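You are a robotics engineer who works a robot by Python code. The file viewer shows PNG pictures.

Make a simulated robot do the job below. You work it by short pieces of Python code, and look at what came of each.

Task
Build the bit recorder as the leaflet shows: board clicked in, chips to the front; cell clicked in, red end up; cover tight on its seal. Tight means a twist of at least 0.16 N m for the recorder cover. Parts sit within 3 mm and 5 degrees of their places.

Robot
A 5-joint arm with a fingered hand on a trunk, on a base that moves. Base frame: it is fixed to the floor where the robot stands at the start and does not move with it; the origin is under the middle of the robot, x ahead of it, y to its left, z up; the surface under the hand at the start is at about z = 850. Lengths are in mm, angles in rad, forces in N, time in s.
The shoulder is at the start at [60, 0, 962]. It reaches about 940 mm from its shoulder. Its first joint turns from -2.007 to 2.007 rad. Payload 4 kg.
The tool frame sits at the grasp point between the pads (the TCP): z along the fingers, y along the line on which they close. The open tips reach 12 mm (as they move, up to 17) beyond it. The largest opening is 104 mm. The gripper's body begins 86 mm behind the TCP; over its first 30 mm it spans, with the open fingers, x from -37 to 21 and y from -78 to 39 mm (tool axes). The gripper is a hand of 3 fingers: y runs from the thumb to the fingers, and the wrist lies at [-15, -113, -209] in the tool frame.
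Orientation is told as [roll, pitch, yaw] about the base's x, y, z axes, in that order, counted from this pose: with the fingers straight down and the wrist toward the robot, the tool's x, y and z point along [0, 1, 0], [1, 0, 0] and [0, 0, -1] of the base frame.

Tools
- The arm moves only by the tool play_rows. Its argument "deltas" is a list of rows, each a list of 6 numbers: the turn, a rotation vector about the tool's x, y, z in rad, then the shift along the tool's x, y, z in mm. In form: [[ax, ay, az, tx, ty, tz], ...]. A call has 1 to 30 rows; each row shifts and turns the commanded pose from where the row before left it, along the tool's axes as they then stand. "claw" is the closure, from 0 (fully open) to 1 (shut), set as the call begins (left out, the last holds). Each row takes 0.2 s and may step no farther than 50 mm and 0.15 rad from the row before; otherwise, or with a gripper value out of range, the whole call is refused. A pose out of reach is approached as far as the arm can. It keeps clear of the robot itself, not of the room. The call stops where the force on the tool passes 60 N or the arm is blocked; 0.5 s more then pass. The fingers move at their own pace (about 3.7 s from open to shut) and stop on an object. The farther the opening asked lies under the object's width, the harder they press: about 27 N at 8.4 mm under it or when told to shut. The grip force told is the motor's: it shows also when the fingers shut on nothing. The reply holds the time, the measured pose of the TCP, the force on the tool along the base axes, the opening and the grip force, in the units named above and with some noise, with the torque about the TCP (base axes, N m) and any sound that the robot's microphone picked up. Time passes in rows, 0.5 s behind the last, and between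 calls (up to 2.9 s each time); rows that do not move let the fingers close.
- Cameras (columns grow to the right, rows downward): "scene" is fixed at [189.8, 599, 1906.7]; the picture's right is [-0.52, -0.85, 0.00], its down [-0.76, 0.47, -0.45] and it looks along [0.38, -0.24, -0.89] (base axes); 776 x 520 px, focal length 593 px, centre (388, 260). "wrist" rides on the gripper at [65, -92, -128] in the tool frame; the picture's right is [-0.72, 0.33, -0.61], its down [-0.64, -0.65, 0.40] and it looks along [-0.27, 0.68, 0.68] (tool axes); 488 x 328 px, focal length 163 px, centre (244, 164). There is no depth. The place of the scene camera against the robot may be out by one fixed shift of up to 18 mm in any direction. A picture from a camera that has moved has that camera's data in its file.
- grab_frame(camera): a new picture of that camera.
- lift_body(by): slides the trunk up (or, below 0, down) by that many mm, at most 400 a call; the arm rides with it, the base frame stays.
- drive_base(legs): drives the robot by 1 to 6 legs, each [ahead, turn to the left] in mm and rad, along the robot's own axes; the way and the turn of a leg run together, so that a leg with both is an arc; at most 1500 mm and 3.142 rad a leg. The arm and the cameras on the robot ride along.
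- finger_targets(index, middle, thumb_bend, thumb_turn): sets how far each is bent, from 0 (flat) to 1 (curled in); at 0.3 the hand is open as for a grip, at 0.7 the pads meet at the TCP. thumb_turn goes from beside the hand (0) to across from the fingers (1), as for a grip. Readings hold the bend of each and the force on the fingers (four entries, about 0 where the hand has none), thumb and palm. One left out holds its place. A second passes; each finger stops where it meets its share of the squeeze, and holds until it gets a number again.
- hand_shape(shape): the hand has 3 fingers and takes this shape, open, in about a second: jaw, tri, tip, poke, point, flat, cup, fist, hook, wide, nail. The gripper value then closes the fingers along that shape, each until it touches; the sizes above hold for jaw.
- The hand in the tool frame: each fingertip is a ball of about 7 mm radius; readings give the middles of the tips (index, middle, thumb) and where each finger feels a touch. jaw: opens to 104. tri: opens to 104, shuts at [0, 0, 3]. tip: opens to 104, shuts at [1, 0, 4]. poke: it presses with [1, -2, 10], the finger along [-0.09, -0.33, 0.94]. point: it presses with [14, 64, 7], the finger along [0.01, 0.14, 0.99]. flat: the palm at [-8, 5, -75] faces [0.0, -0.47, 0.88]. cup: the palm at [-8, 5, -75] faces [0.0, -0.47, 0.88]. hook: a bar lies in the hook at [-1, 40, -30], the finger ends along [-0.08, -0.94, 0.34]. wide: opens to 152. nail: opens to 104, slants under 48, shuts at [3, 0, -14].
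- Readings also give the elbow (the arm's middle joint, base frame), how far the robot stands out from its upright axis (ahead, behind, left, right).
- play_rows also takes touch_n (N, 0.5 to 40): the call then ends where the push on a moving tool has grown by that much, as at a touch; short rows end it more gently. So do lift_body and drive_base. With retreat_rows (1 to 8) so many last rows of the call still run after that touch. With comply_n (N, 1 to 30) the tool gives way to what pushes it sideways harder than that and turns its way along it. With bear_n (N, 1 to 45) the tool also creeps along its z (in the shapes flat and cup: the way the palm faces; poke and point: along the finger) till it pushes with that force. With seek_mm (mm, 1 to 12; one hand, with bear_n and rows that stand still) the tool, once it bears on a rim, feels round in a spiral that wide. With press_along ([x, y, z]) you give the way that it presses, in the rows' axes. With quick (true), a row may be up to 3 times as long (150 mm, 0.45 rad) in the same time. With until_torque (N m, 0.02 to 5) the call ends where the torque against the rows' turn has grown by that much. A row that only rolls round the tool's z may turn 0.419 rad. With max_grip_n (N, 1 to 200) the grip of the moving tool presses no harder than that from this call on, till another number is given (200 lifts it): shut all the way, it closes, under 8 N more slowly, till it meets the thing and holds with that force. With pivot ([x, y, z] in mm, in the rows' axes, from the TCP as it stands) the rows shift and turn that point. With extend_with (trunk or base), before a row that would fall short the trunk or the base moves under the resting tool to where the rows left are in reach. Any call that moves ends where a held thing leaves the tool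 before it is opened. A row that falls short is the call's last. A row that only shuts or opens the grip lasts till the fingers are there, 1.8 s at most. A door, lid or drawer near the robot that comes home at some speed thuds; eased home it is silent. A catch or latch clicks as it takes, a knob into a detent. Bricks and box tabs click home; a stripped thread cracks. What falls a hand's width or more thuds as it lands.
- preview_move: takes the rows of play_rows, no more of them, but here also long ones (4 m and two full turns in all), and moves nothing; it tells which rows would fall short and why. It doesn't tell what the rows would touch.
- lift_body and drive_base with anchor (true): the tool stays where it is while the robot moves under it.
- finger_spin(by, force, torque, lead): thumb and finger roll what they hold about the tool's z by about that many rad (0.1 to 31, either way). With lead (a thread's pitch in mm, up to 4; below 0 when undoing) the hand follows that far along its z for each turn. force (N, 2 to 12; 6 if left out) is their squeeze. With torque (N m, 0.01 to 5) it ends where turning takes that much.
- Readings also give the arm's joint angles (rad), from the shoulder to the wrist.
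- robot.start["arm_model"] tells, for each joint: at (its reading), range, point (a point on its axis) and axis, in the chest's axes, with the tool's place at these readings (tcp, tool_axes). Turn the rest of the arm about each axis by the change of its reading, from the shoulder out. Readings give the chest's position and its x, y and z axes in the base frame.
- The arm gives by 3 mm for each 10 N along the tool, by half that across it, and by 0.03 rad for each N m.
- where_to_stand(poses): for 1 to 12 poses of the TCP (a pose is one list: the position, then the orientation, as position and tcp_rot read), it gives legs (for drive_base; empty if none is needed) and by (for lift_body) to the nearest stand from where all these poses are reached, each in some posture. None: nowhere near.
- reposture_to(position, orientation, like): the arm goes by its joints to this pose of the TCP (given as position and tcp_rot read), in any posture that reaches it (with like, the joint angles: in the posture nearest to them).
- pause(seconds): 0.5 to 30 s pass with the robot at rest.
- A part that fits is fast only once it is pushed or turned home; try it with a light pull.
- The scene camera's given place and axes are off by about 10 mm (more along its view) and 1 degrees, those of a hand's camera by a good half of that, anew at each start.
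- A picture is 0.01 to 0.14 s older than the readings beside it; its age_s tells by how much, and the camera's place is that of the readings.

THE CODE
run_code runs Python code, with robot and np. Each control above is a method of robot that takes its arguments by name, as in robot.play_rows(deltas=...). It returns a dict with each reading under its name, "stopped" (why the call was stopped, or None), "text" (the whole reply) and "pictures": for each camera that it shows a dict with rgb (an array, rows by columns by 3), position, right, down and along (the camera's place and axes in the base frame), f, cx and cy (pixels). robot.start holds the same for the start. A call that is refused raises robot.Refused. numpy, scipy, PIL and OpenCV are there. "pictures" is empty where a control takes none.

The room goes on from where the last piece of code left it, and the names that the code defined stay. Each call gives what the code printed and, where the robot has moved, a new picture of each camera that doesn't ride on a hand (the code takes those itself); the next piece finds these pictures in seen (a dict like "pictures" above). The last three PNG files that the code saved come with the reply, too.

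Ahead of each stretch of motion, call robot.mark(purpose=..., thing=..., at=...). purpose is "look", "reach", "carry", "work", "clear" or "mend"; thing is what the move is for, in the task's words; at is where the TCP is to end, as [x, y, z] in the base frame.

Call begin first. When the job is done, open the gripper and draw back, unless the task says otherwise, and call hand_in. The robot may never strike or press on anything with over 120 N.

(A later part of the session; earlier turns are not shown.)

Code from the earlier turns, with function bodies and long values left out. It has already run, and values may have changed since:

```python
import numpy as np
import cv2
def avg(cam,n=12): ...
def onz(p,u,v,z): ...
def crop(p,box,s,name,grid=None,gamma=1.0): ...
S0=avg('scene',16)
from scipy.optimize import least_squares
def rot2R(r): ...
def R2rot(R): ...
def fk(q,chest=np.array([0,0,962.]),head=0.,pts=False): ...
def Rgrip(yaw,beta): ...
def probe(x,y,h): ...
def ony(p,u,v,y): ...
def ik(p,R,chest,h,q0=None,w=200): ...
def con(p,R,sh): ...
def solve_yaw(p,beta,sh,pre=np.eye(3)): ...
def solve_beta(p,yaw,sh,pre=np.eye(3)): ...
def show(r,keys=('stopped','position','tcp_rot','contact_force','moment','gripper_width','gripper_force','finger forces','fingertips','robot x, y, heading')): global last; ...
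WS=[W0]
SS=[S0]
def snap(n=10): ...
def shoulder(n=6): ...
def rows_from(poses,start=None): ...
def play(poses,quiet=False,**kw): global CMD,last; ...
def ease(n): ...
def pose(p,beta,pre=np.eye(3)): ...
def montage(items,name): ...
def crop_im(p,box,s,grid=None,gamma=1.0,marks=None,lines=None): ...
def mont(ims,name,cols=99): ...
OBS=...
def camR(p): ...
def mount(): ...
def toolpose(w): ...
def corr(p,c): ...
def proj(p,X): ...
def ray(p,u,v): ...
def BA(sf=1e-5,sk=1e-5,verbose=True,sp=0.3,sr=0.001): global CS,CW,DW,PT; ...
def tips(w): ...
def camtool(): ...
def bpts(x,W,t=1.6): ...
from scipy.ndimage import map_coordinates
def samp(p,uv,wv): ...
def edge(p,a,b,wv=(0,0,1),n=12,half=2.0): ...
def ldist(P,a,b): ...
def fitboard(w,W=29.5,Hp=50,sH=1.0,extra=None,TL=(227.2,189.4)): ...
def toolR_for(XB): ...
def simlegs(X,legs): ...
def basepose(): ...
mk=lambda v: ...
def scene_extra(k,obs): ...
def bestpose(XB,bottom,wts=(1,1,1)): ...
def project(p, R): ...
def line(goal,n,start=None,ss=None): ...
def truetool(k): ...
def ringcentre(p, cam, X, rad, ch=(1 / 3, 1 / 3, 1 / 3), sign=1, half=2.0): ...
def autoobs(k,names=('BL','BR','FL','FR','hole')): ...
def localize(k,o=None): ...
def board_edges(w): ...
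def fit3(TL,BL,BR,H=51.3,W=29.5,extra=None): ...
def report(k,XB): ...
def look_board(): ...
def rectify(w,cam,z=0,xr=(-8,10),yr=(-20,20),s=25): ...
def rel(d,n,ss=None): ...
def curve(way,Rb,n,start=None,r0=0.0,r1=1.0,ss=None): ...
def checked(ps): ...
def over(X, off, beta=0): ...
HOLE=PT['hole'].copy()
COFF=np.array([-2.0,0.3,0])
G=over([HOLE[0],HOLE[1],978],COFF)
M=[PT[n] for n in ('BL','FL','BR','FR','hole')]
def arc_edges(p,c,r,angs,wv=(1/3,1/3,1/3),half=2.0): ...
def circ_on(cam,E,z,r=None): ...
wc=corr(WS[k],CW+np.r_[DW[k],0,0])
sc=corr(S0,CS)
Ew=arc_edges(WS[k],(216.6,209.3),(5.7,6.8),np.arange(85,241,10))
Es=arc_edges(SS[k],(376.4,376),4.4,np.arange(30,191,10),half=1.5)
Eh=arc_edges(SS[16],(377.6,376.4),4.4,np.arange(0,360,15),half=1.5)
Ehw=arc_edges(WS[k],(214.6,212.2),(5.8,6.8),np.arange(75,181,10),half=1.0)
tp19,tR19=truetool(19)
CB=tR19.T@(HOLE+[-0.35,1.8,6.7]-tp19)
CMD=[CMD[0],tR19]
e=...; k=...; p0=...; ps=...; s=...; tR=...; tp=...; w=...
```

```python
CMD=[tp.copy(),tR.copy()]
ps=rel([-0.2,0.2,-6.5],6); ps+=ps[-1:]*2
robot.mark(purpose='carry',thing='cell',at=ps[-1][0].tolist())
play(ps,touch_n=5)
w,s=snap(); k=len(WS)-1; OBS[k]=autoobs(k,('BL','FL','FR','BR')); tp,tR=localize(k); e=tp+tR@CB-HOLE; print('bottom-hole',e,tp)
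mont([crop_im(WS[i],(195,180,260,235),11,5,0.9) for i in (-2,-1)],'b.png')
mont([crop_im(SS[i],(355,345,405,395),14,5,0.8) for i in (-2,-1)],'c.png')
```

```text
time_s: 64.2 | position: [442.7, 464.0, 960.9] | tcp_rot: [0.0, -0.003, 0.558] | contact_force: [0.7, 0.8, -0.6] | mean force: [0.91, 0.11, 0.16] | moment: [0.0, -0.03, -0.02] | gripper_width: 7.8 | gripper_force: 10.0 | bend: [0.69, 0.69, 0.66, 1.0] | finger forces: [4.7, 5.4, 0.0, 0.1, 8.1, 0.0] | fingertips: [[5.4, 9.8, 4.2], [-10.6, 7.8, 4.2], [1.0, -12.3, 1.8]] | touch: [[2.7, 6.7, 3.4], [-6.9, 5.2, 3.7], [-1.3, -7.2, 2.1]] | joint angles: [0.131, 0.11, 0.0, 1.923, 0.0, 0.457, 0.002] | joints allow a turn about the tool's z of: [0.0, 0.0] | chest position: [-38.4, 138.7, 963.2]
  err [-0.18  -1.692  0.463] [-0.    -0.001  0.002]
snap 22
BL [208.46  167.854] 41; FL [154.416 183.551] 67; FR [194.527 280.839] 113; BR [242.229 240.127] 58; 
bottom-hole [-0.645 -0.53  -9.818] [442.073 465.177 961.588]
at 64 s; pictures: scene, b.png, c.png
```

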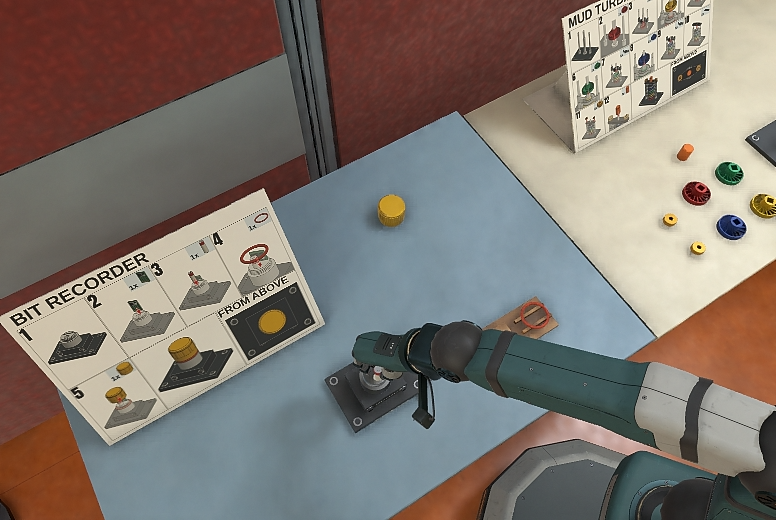

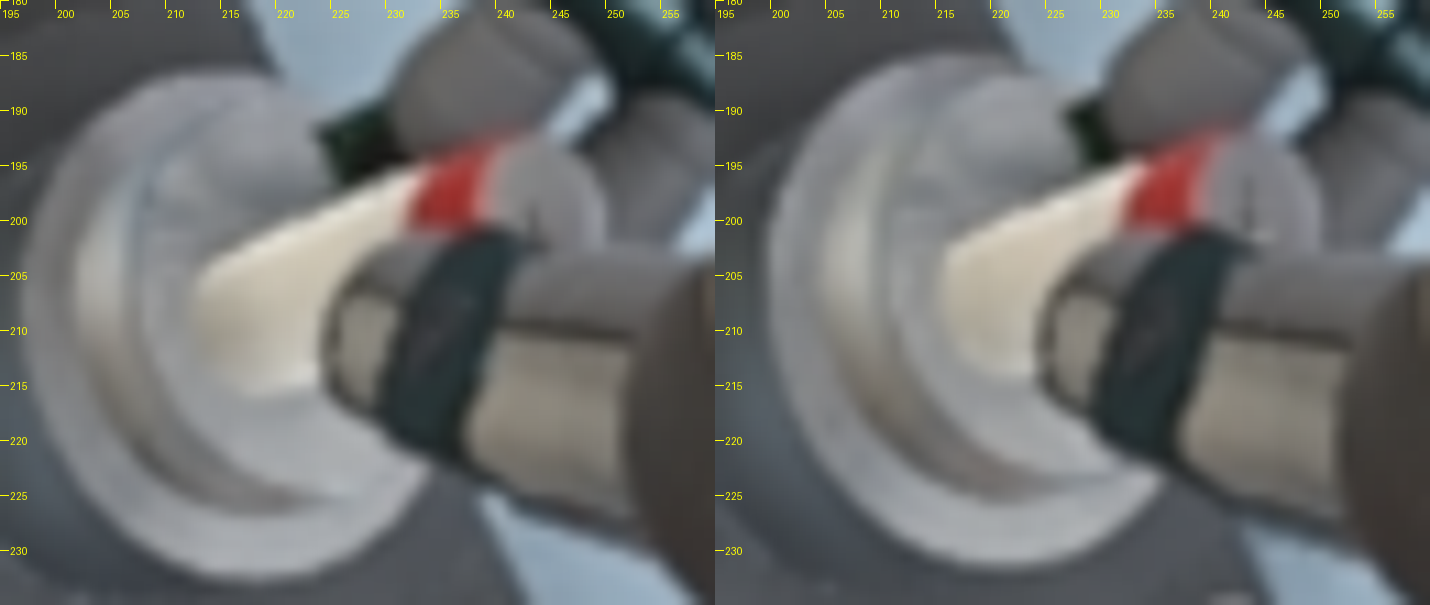

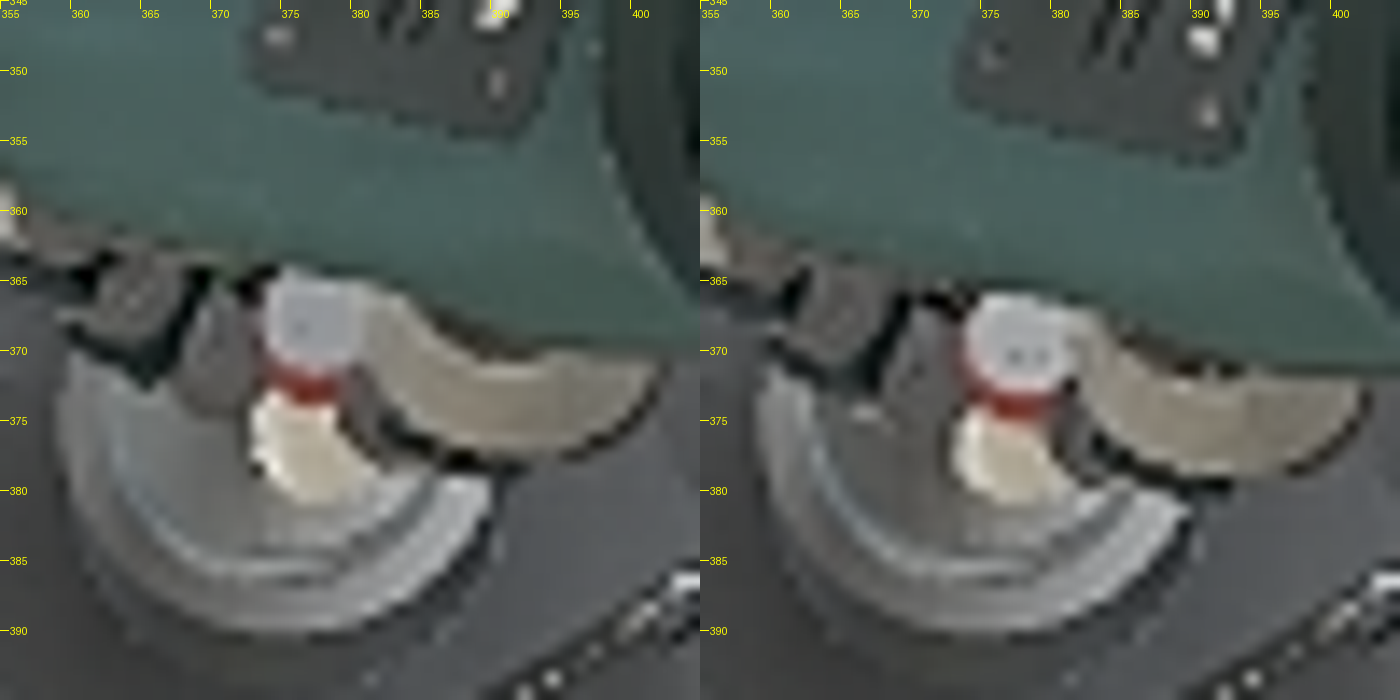

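```python
p0,Ra=CMD
ps=[project(p0+[0.3,0,z],Ra) for z in (0,0,0.5,2,4)]
robot.mark(purpose='clear',thing='cell',at=ps[-1][0].tolist())
play(ps,claw=0.8)
w,s=snap(); k=len(WS)-1; OBS[k]=autoobs(k,('BL','FL','FR','BR')); tp,tR=localize(k); print(tp)
wc=corr(WS[k],CW+np.r_[DW[k],0,0])
M=[HOLE+[0,0,z] for z in (0,10,20,25,30,40)]+[PT['slotL']+[0,-.7,z] for z in (0,20,25)]
crop_im(w,(195,165,270,235),14,5,0.9,proj(wc,M)).save('b.png')
crop_im(s,(355,345,405,395),14,5,0.8,proj(sc,M)).save('c.png')
```

```text
time_s: 66.2 | position: [443.2, 464.3, 964.0] | tcp_rot: [0.0, -0.003, 0.556] | contact_force: [-0.4, -0.2, 0.7] | moment: [-0.02, 0.01, 0.01] | gripper_width: 21.6 | gripper_force: 0.0 | bend: [0.62, 0.62, 0.61, 1.0] | finger forces: [0.1, 0.0, 0.1, 0.0, 0.1, 0.0] | fingertips: [[5.4, 17.4, 3.6], [-10.9, 17.4, 4.3], [0.4, -18.6, 3.2]] | joint angles: [0.133, 0.106, 0.0, 1.918, 0.0, 0.469, 0.0] | joints allow a turn about the tool's z of: [0.0, 0.0] | chest position: [-38.5, 138.6, 963.2]
  err [ 0.02  -1.392 -0.437] [ 0.    -0.001 -0.   ]
snap 23
BL [206.971 167.96 ] 40; FL [152.915 183.646] 63; FR [192.578 279.683] 111; BR [240.184 239.861] 52; 
[442.417 464.088 965.139]
at 66 s; pictures: scene, b.png, c.png
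```

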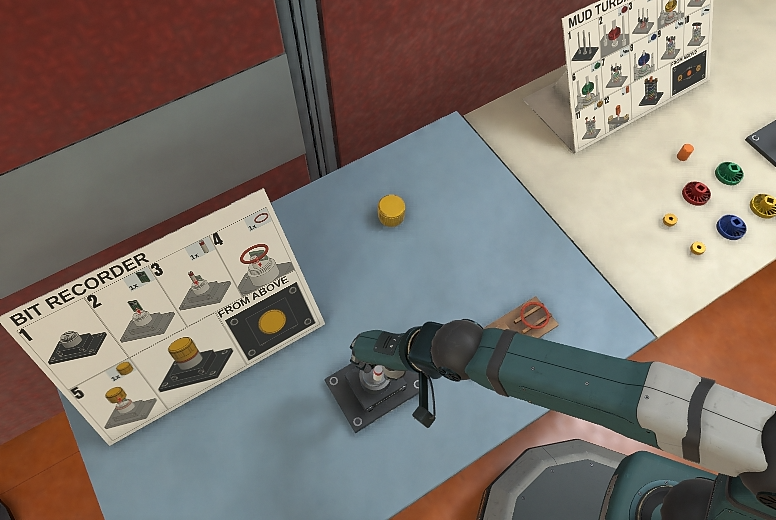

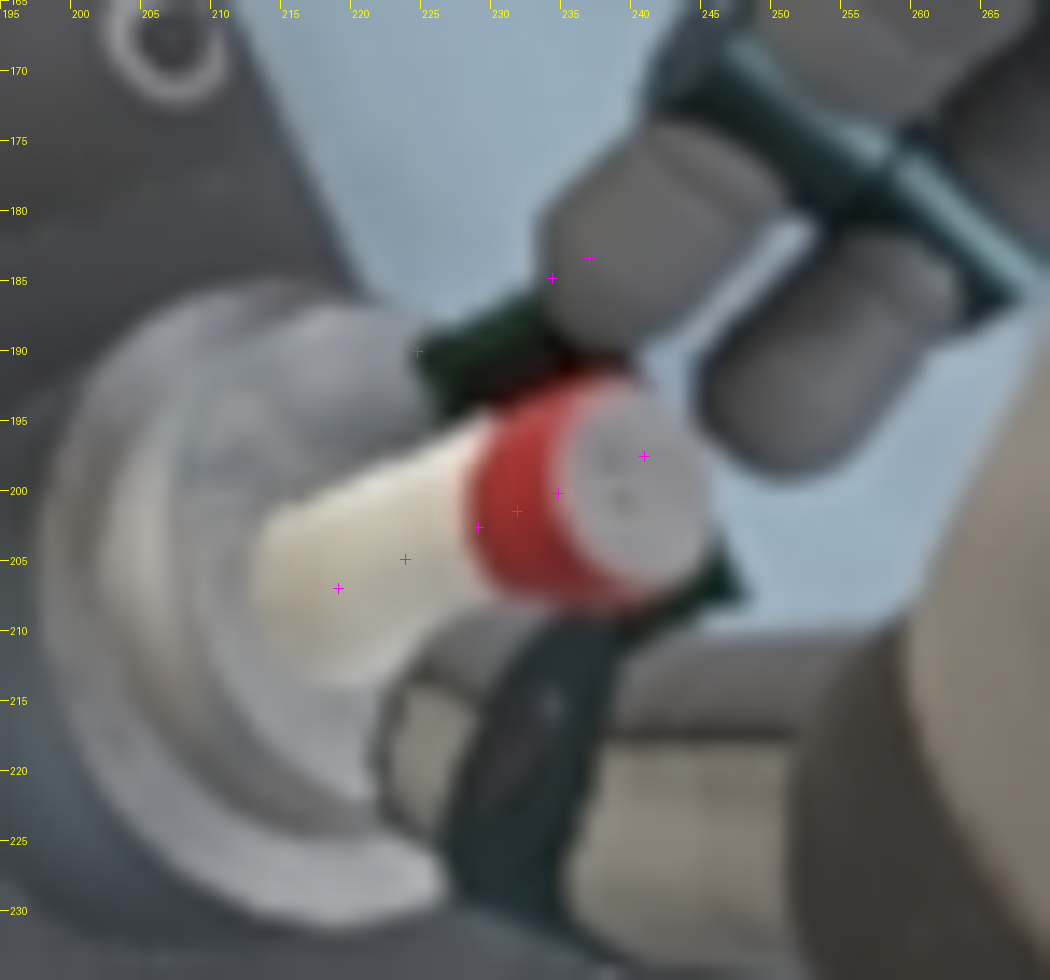

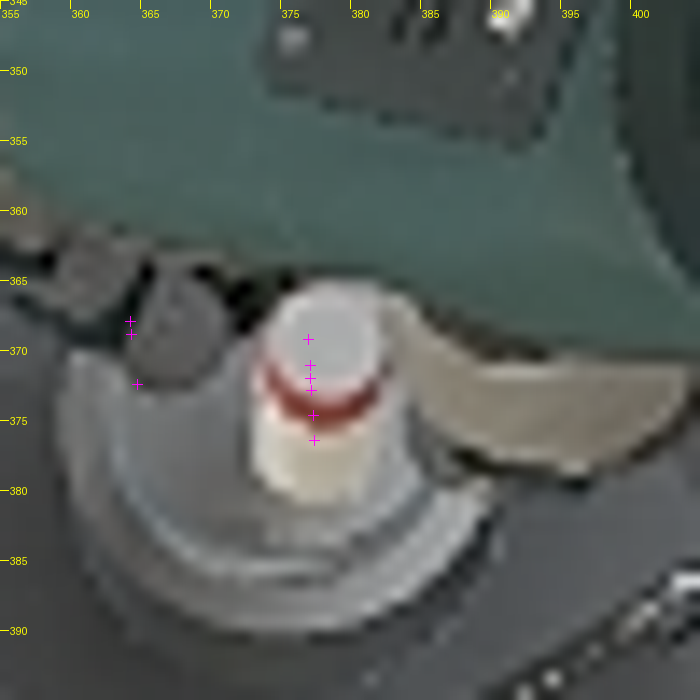

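```python
def tri(a,b):
    A=np.zeros((3,3));B=np.zeros(3)
    for o,d in (a,b):
        M=np.eye(3)-np.outer(d,d); A+=M; B+=M@o
    return np.linalg.solve(A,B)
top=tri(ray(wc,240.6,199.8),ray(sc,378.0,369.3)); print(top-HOLE,onz(wc,240.6,199.8,964.7)-HOLE)
CMD=[tp.copy(),tR.copy()]; p0,Ra=CMD; MID=np.array([-10.7,17.6,4.0])
G=over([HOLE[0]-0.2,HOLE[1]-0.3,964.7+7+2.5],MID)
ps=curve([p0+[0,0,12],p0+[-4,0,16.5],(p0+G[0])/2+[-3,0,10.5],G[0]],G[1],7)
print(np.array([p for p,R in ps]))
robot.mark(purpose='reach',thing='cell',at=G[0].tolist())
play(ps)
ps=[project(G[0]+[0,0,-z],G[1]) for z in (1.2,2.4,3.6,5,6.5,8.5,11,13.5,16,18,19.5,21)]
robot.mark(purpose='work',thing='cell',at=ps[-1][0].tolist())
play(ps,touch_n=7)
def look_cell():
    global tp,tR,wc
    w,s=snap(); k=len(WS)-1; OBS[k]=autoobs(k,('BL','FL','FR','BR')); tp,tR=localize(k); print(tp,'finger',tp+tR@MID-HOLE)
    wc=corr(WS[k],CW+np.r_[DW[k],0,0])
    crop_im(w,(195,150,290,235),12,5,0.9,proj(wc,M)).save('b.png')
    crop_im(s,(355,345,405,395),14,5,0.8,proj(sc,M)).save('c.png')
look_cell()
```

```text
[-0.431 -1.596 38.594] [-2.031 -1.574 40.479]
[[442.417 464.088 967.26 ]
 [442.417 464.088 972.275]
 [442.15  464.088 978.239]
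 [436.294 464.109 981.892]
 [429.609 464.257 982.119]
 [425.517 464.357 979.691]
 [424.054 464.397 978.2  ]]
time_s: 67.9 | position: [424.1, 464.9, 977.5] | tcp_rot: [0.0, 0.002, 0.575] | contact_force: [0.6, -0.7, -0.1] | moment: [0.01, -0.02, -0.03] | gripper_width: 21.6 | gripper_force: 0.1 | bend: [0.62, 0.62, 0.61, 1.0] | finger forces: [0.0, 0.0, 0.0, 0.0, 0.1, 0.1] | fingertips: [[5.4, 17.4, 3.6], [-10.9, 17.4, 4.3], [0.4, -18.6, 3.2]] | joint angles: [0.112, 0.056, 0.0, 1.937, 0.0, 0.506, 0.0] | joints allow a turn about the tool's z of: [0.0, 0.0] | chest position: [-38.4, 138.7, 963.3]
  err [ 0.046  0.503 -0.7  ] [-0.001  0.002  0.   ]
time_s: 70.2 | position: [426.2, 465.5, 969.0] | tcp_rot: [-0.004, 0.002, 0.578] | contact_force: [-0.4, 1.7, 4.1] | moment: [-0.02, -0.07, -0.02] | gripper_width: 21.7 | gripper_force: 0.0 | bend: [0.62, 0.61, 0.61, 1.0] | finger forces: [0.0, 3.5, 0.0, 0.0, 0.0, 0.0] | fingertips: [[5.4, 17.4, 3.6], [-11.2, 18.7, 3.8], [0.4, -18.6, 3.2]] | touch: [-, [-9.5, 15.8, 11.9], -] | joint angles: [0.113, 0.065, 0.0, 1.951, 0.0, 0.483, -0.002] | joints allow a turn about the tool's z of: [0.0, 0.0] | chest position: [-38.7, 138.6, 963.2] | stopped in row 9: the force on the tool changed by as much as was asked; the commanded pose now lies on the row's line, as far along as the tool got
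  err [ 2.146  1.103 11.8  ] [-0.004 -0.001  0.003]
snap 24
BL [215.29  167.506] 34; FL [167.2   180.801] 59; FR [202.638 269.928] 106; BR [245.813 235.919] 22; 
[424.723 464.904 970.321] finger [ 0.462  0.233 42.07 ]
at 70 s; pictures: scene, b.png, c.png
```

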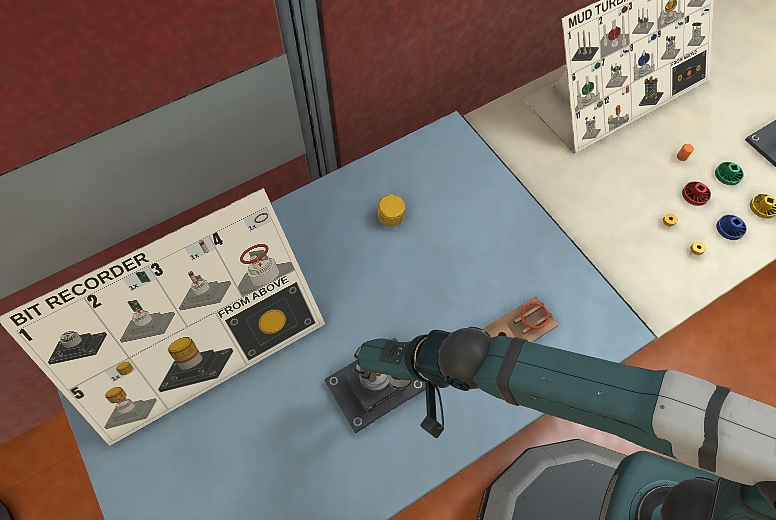

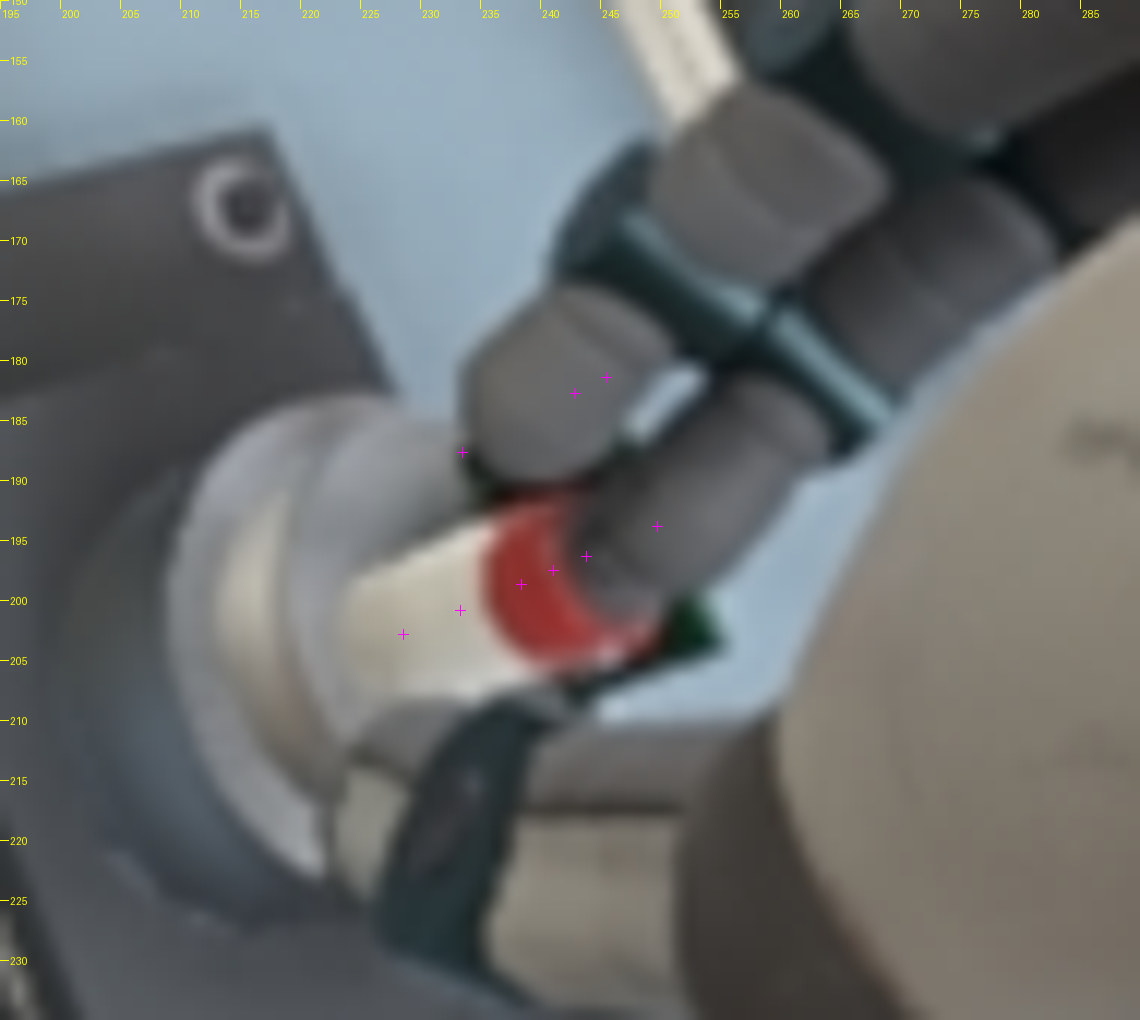

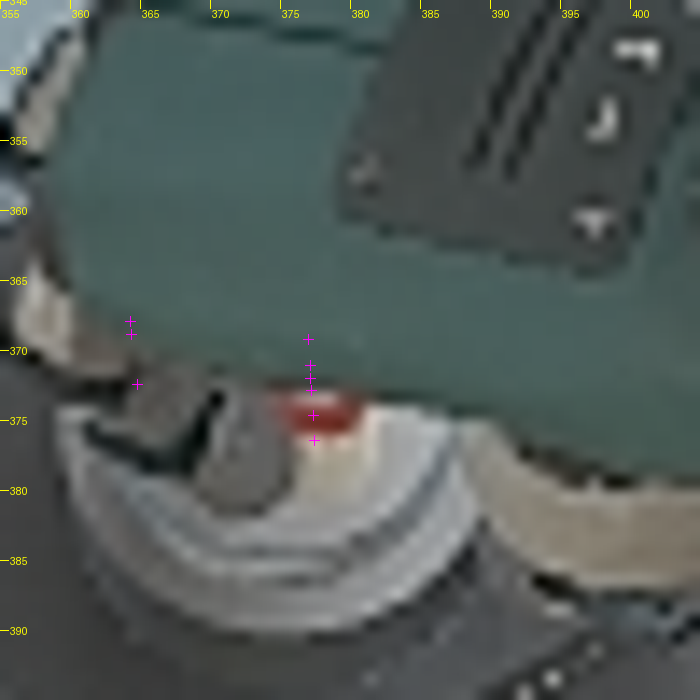

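```python
CMD=[np.array([G[0][0],G[0][1],968.3]),G[1]]
ps=rel([0,0,-17],14); ps+=ps[-1:]*2
robot.mark(purpose='work',thing='cell',at=ps[-1][0].tolist())
play(ps,touch_n=11)
look_cell()
```

```text
time_s: 73.7 | position: [426.8, 465.2, 958.8] | tcp_rot: [-0.003, -0.011, 0.581] | contact_force: [-0.9, 3.8, 12.7] | mean force: [-0.29, 3.81, 12.89] | moment: [0.05, -0.21, 0.08] | gripper_width: 22.2 | gripper_force: 0.2 | bend: [0.62, 0.63, 0.61, 1.0] | finger forces: [0.1, 13.1, 0.0, 0.1, 0.0, 0.0] | fingertips: [[5.4, 17.4, 3.6], [-10.7, 17.3, 2.9], [0.4, -18.6, 3.2]] | touch: [-, [-9.2, 14.8, 10.7], -] | joint angles: [0.113, 0.075, 0.0, 1.976, 0.0, 0.436, -0.005] | joints allow a turn about the tool's z of: [0.0, 0.0] | chest position: [-39.4, 138.3, 962.1] | heard: snap
  err [2.746 0.803 7.5  ] [ 0.003 -0.011  0.006]
snap 25
BL [217.701 166.104] 26; FL [168.673 179.057] 63; FR [205.804 272.243] 111; BR [249.51  236.527] 26; 
[425.394 465.672 958.966] finger [ 1.187  1.063 31.01 ]
at 74 s; pictures: scene, b.png, c.png
```

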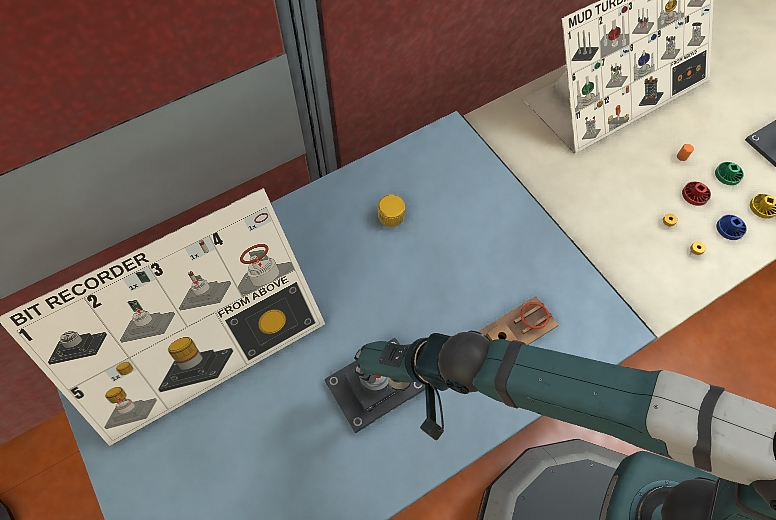

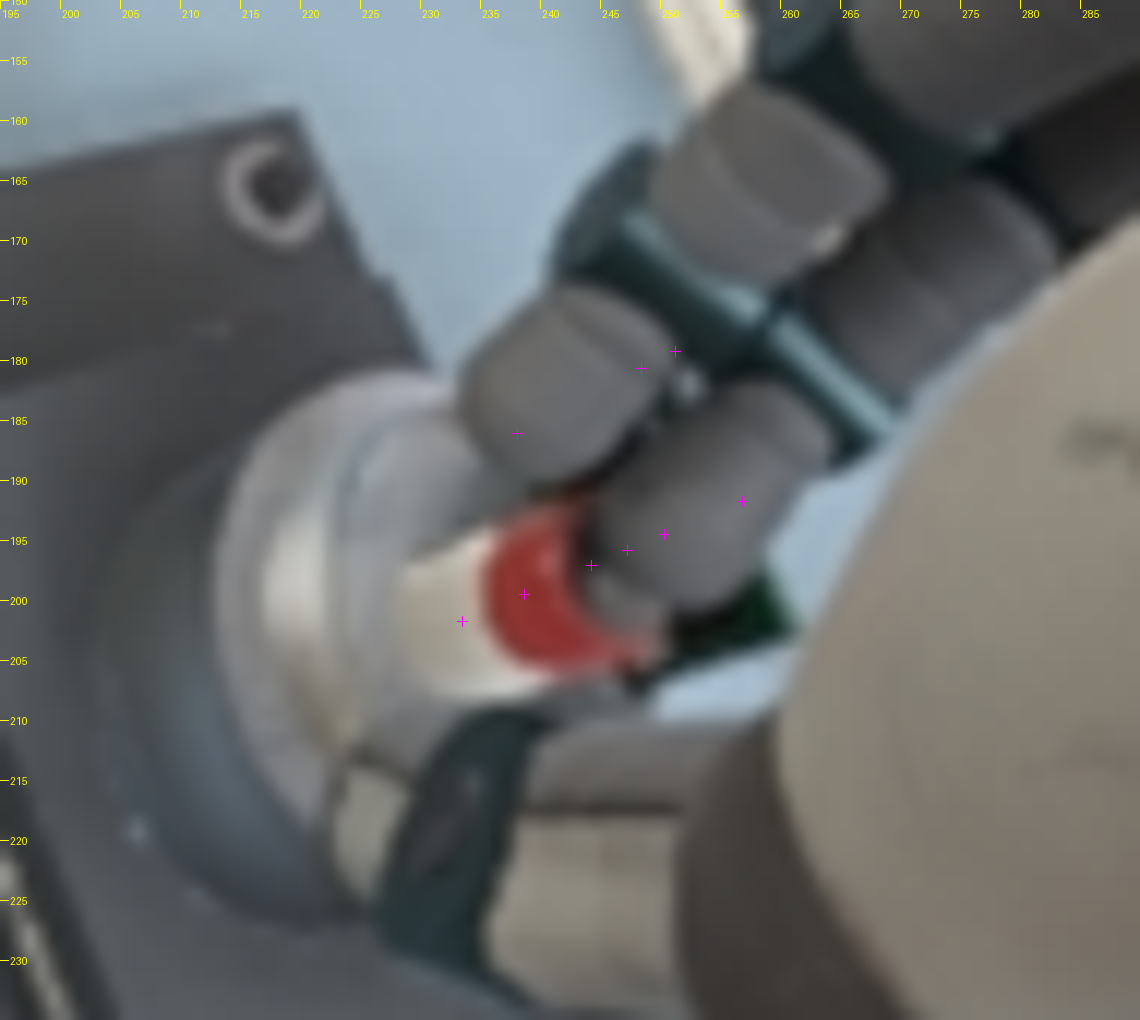

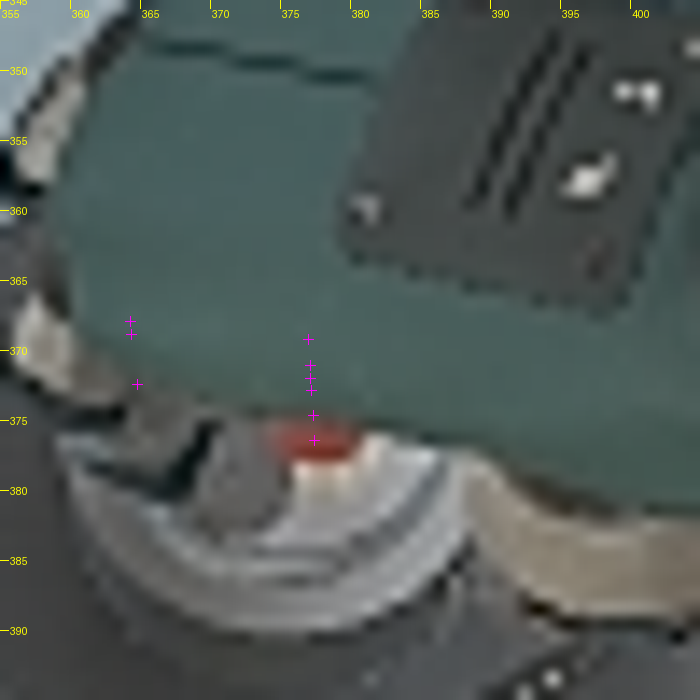

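```python
from scipy.optimize import minimize
from scipy.ndimage import spline_filter
def wcam(k): return corr(WS[k],CW+np.r_[DW.get(k,np.zeros(6)),0,0])
def circ(c,r,n=60):
    th=np.linspace(0,2*np.pi,n); return np.array(c)+r*np.c_[np.cos(th),np.sin(th),0*th]
def redness(p):
    a=p['rgb']; return (a[...,0]-a[...,1])-1.0*(a[...,1]-a[...,2])
views=[(S0,sc),(WS[16],wcam(16)),(WS[3],wcam(3)),(WS[2],wcam(2))]
gs=[cv2.GaussianBlur(np.clip(redness(p),0,None),(0,0),0.8) for p,c in views]
def score(x):
    t=0
    for g,(p,c),wt in zip(gs,views,(2,1,1,1)):
        uv=proj(c,circ(x[:3],x[3],120)); t+=wt*map_coordinates(g,[uv[:,1]-.5,uv[:,0]-.5],order=1).mean()
    return -t
for z in (862,868):
    s=minimize(score,np.r_[onz(sc,535,315.3,z),24],method='Powell'); print(s.x,s.fun)
RING=s.x[:3]; RR_=s.x[3]
Eo=arc_edges(S0,(535,315.3),(14.6,13.4),np.arange(0,360,10),wv=(1,-2,1),half=1.5); Ei=arc_edges(S0,(535,315.3),(11.7,10.7),np.arange(0,360,10),wv=(1,-2,1),half=1.5)
print(circ_on(sc,Eo,RING[2]),circ_on(sc,Ei,RING[2]))
mont([crop_im(S0,(510,292,560,340),14,5,1,None,[proj(sc,circ(RING,RR_))]),crop_im(WS[16],(215,232,275,300),10,5,1,None,[proj(wcam(16),circ(RING,RR_))])],'a.png')
NC=np.mean([PT[n] for n in ('BL','BR','FL','FR')],0); print(NC)
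L=lambda c:[proj(c,circ([NC[0],NC[1],z],r)) for z,r in ((924.2,21),(910,27))]
mont([crop_im(WS[6],(135,230,200,300),8,5,1,None,L(wcam(6))),crop_im(WS[7],(215,245,275,315),8,5,1,None,L(wcam(7))),crop_im(WS[19],(185,180,245,250),8,5,1,None,L(wcam(19)))],'b.png')
CV=PT['cover']; L=lambda c:[proj(c,circ([CV[0],CV[1],z],r)) for z,r in ((CV[2],26),(851.3,27))]
mont([crop_im(S0,(370,185,412,235),10,5,1,None,L(sc)),crop_im(WS[0],(50,125,100,175),10,5,1,None,L(wcam(0))),crop_im(WS[2],(45,120,100,170),10,5,1,None,L(wcam(2))),crop_im(WS[3],(5,90,80,140),10,5,1,None,L(wcam(3))),crop_im(WS[16],(250,80,290,125),10,5,1,None,L(wcam(16)))],'c.png',3)
```

```text
[408.118 146.682 869.573  24.045] -203.7114740965877
[408.143 146.67  869.542  24.056] -203.7106836659534
(array([407.998, 146.685,  27.136]), np.float64(0.2608283711785774)) (array([408.021, 146.849,  21.39 ]), np.float64(0.13839149288136096))
[452.842 465.232 863.335]
at 74 s; pictures: a.png, b.png, c.png
```

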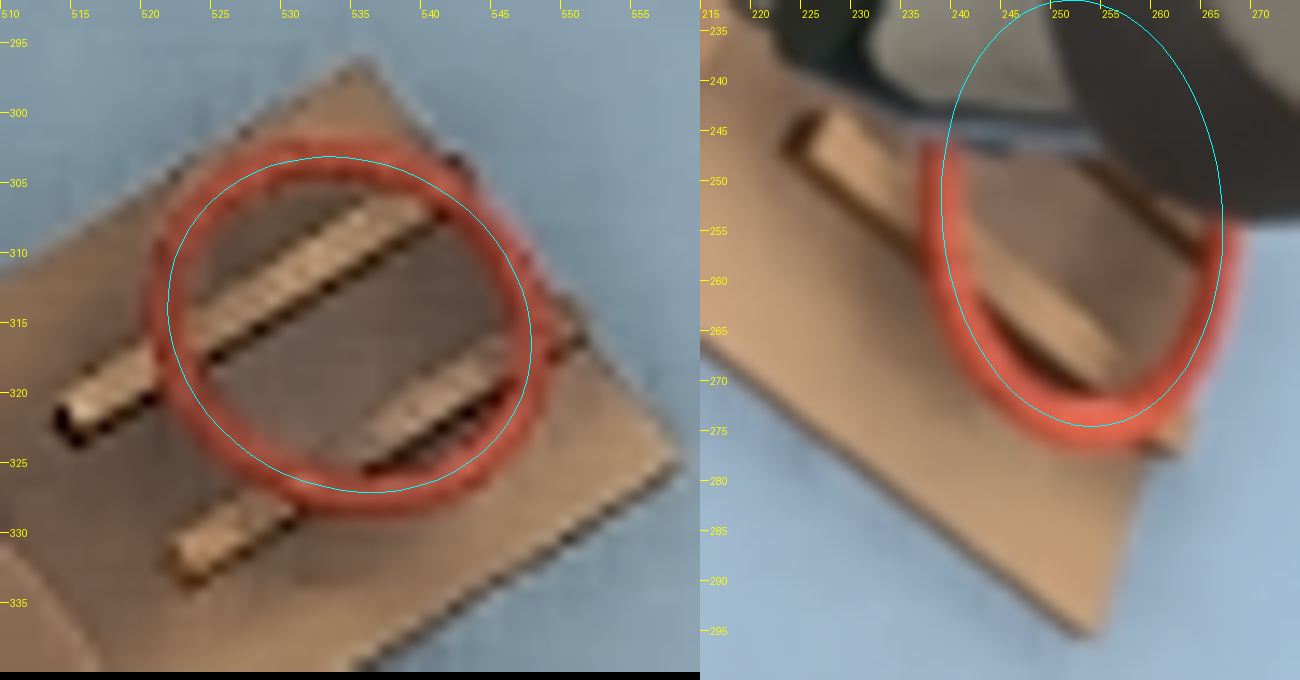

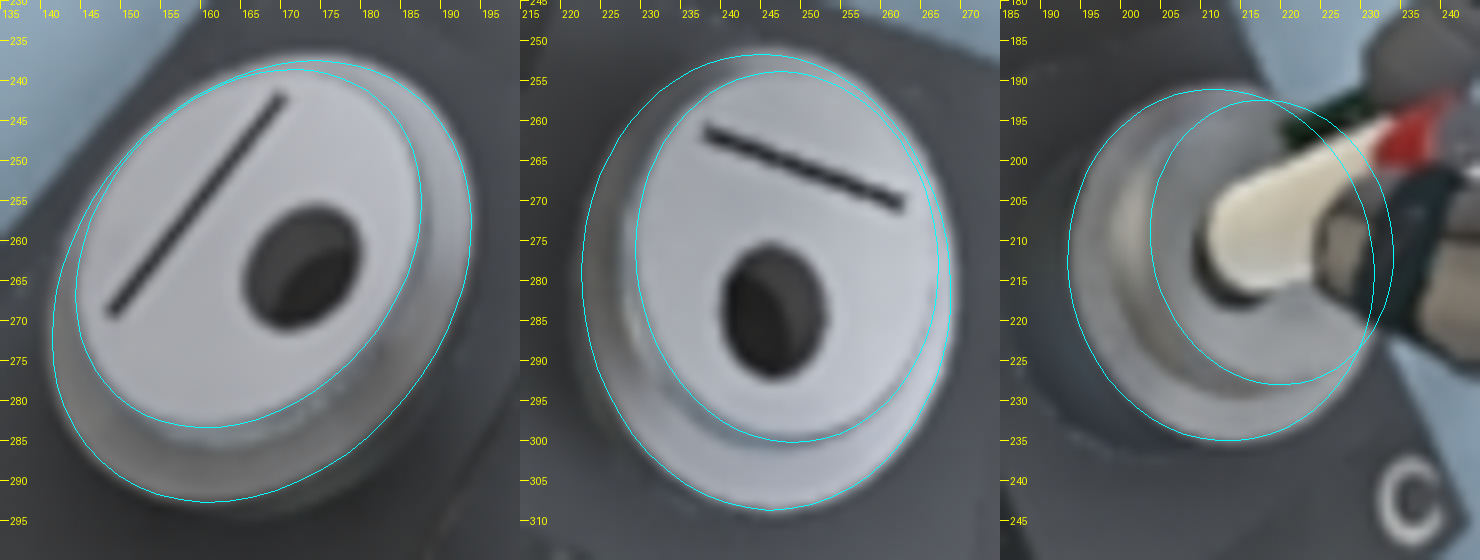

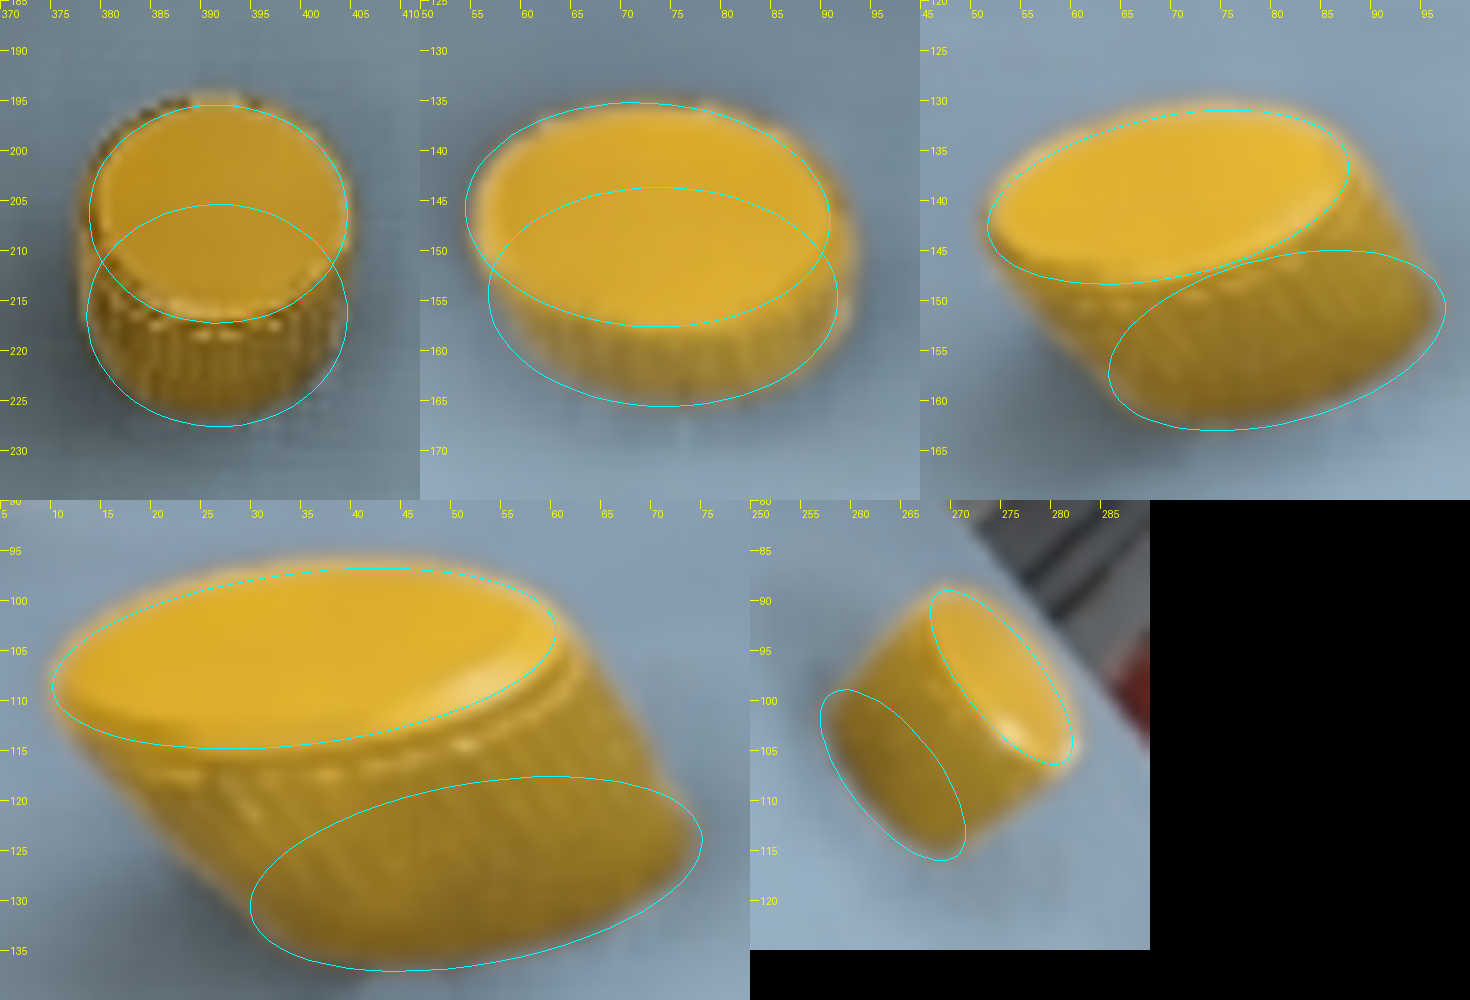

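```python
SH=np.array([7.8,176.7,963.2]); ROFF=np.array([-1.2,-0.2,0])
ps=rel([-2,-4,24],3,ss=[0.25,0.62,1])
robot.mark(purpose='clear',thing='cell',at=ps[-1][0].tolist())
play(ps)
w,s=snap(); k=len(WS)-1; OBS[k]=autoobs(k,('BL','FL','FR','BR')); tp,tR=localize(k); print(tp,CMD[0]); CMD=[tp.copy(),tR.copy()]
imA=crop_im(w,(195,150,290,235),8,5,0.9,proj(wcam(k),M))
G=over([RING[0],RING[1],897],ROFF)
ps=curve([[420,400,972],[410,200,925],G[0]],G[1],12)
if checked(ps):
    robot.mark(purpose='reach',thing='seal',at=[G[0][0],G[0][1],871.5])
    play(ps,claw=0.3)
w,s=snap(); k=len(WS)-1; print(toolpose(w)[0],CMD[0])
M2=np.vstack([tips(w),[PT[n] for n in ('cb1','cb2','bb1','bb2','tr1','tr2','trfar')]])
crop_im(w,(100,90,300,290),6,10,0.9,proj(wcam(k),M2),[proj(wcam(k),circ(RING,RR_))]).save('b.png')
mont([imA,crop_im(s,(350,345,400,395),14,5,0.8)],'a.png')
crop_im(s,(495,270,575,350),12,5,0.6,proj(sc,M2)).save('c.png')
```

```text
time_s: 74.7 | position: [422.6, 461.5, 975.6] | tcp_rot: [-0.003, 0.003, 0.575] | contact_force: [-0.4, 0.0, 0.2] | moment: [0.04, -0.02, 0.0] | gripper_width: 22.4 | gripper_force: 0.2 | bend: [0.62, 0.62, 0.61, 1.0] | finger forces: [0.1, 0.0, 0.1, 0.0, 0.1, 0.1] | fingertips: [[5.4, 17.4, 3.6], [-11.2, 17.9, 3.6], [0.4, -18.6, 3.2]] | joint angles: [0.117, 0.045, 0.0, 1.953, 0.0, 0.501, -0.005] | joints allow a turn about the tool's z of: [0.0, 0.0] | chest position: [-39.7, 137.0, 960.7]
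  err [0.546 1.103 0.3  ] [-0.002  0.002  0.002]
snap 26
BL [213.325 165.831] 29; FL [165.936 178.567] 59; FR [200.387 264.738] 100; BR [239.097 227.473] 24; 
[422.88  460.237 976.371] [422.054 460.397 975.3  ]
preview True 0.087 40.8
time_s: 77.5 | position: [409.9, 148.8, 896.9] | tcp_rot: [0.005, -0.001, -0.11] | contact_force: [0.7, -0.3, -0.4] | moment: [-0.02, -0.01, -0.04] | gripper_width: 73.8 | gripper_force: 0.1 | bend: [0.42, 0.42, 0.42, 0.99] | finger forces: [0.0, 0.0, 0.0, 0.1, 0.1, 0.0] | fingertips: [[6.1, 43.1, 3.8], [-11.0, 42.7, 4.2], [0.1, -44.9, 2.6]] | joint angles: [0.792, -0.133, 0.0, 2.395, 0.0, 0.234, 0.005] | joints allow a turn about the tool's z of: [0.0, 0.0] | chest position: [-39.7, 137.0, 960.7]
  err [ 1.427  0.959 -0.1  ] [ 0.005 -0.002 -0.   ]
snap 27
[408.556 149.928 897.479] [408.473 147.841 897.   ]
at 78 s; pictures: scene, b.png, a.png, c.png
```

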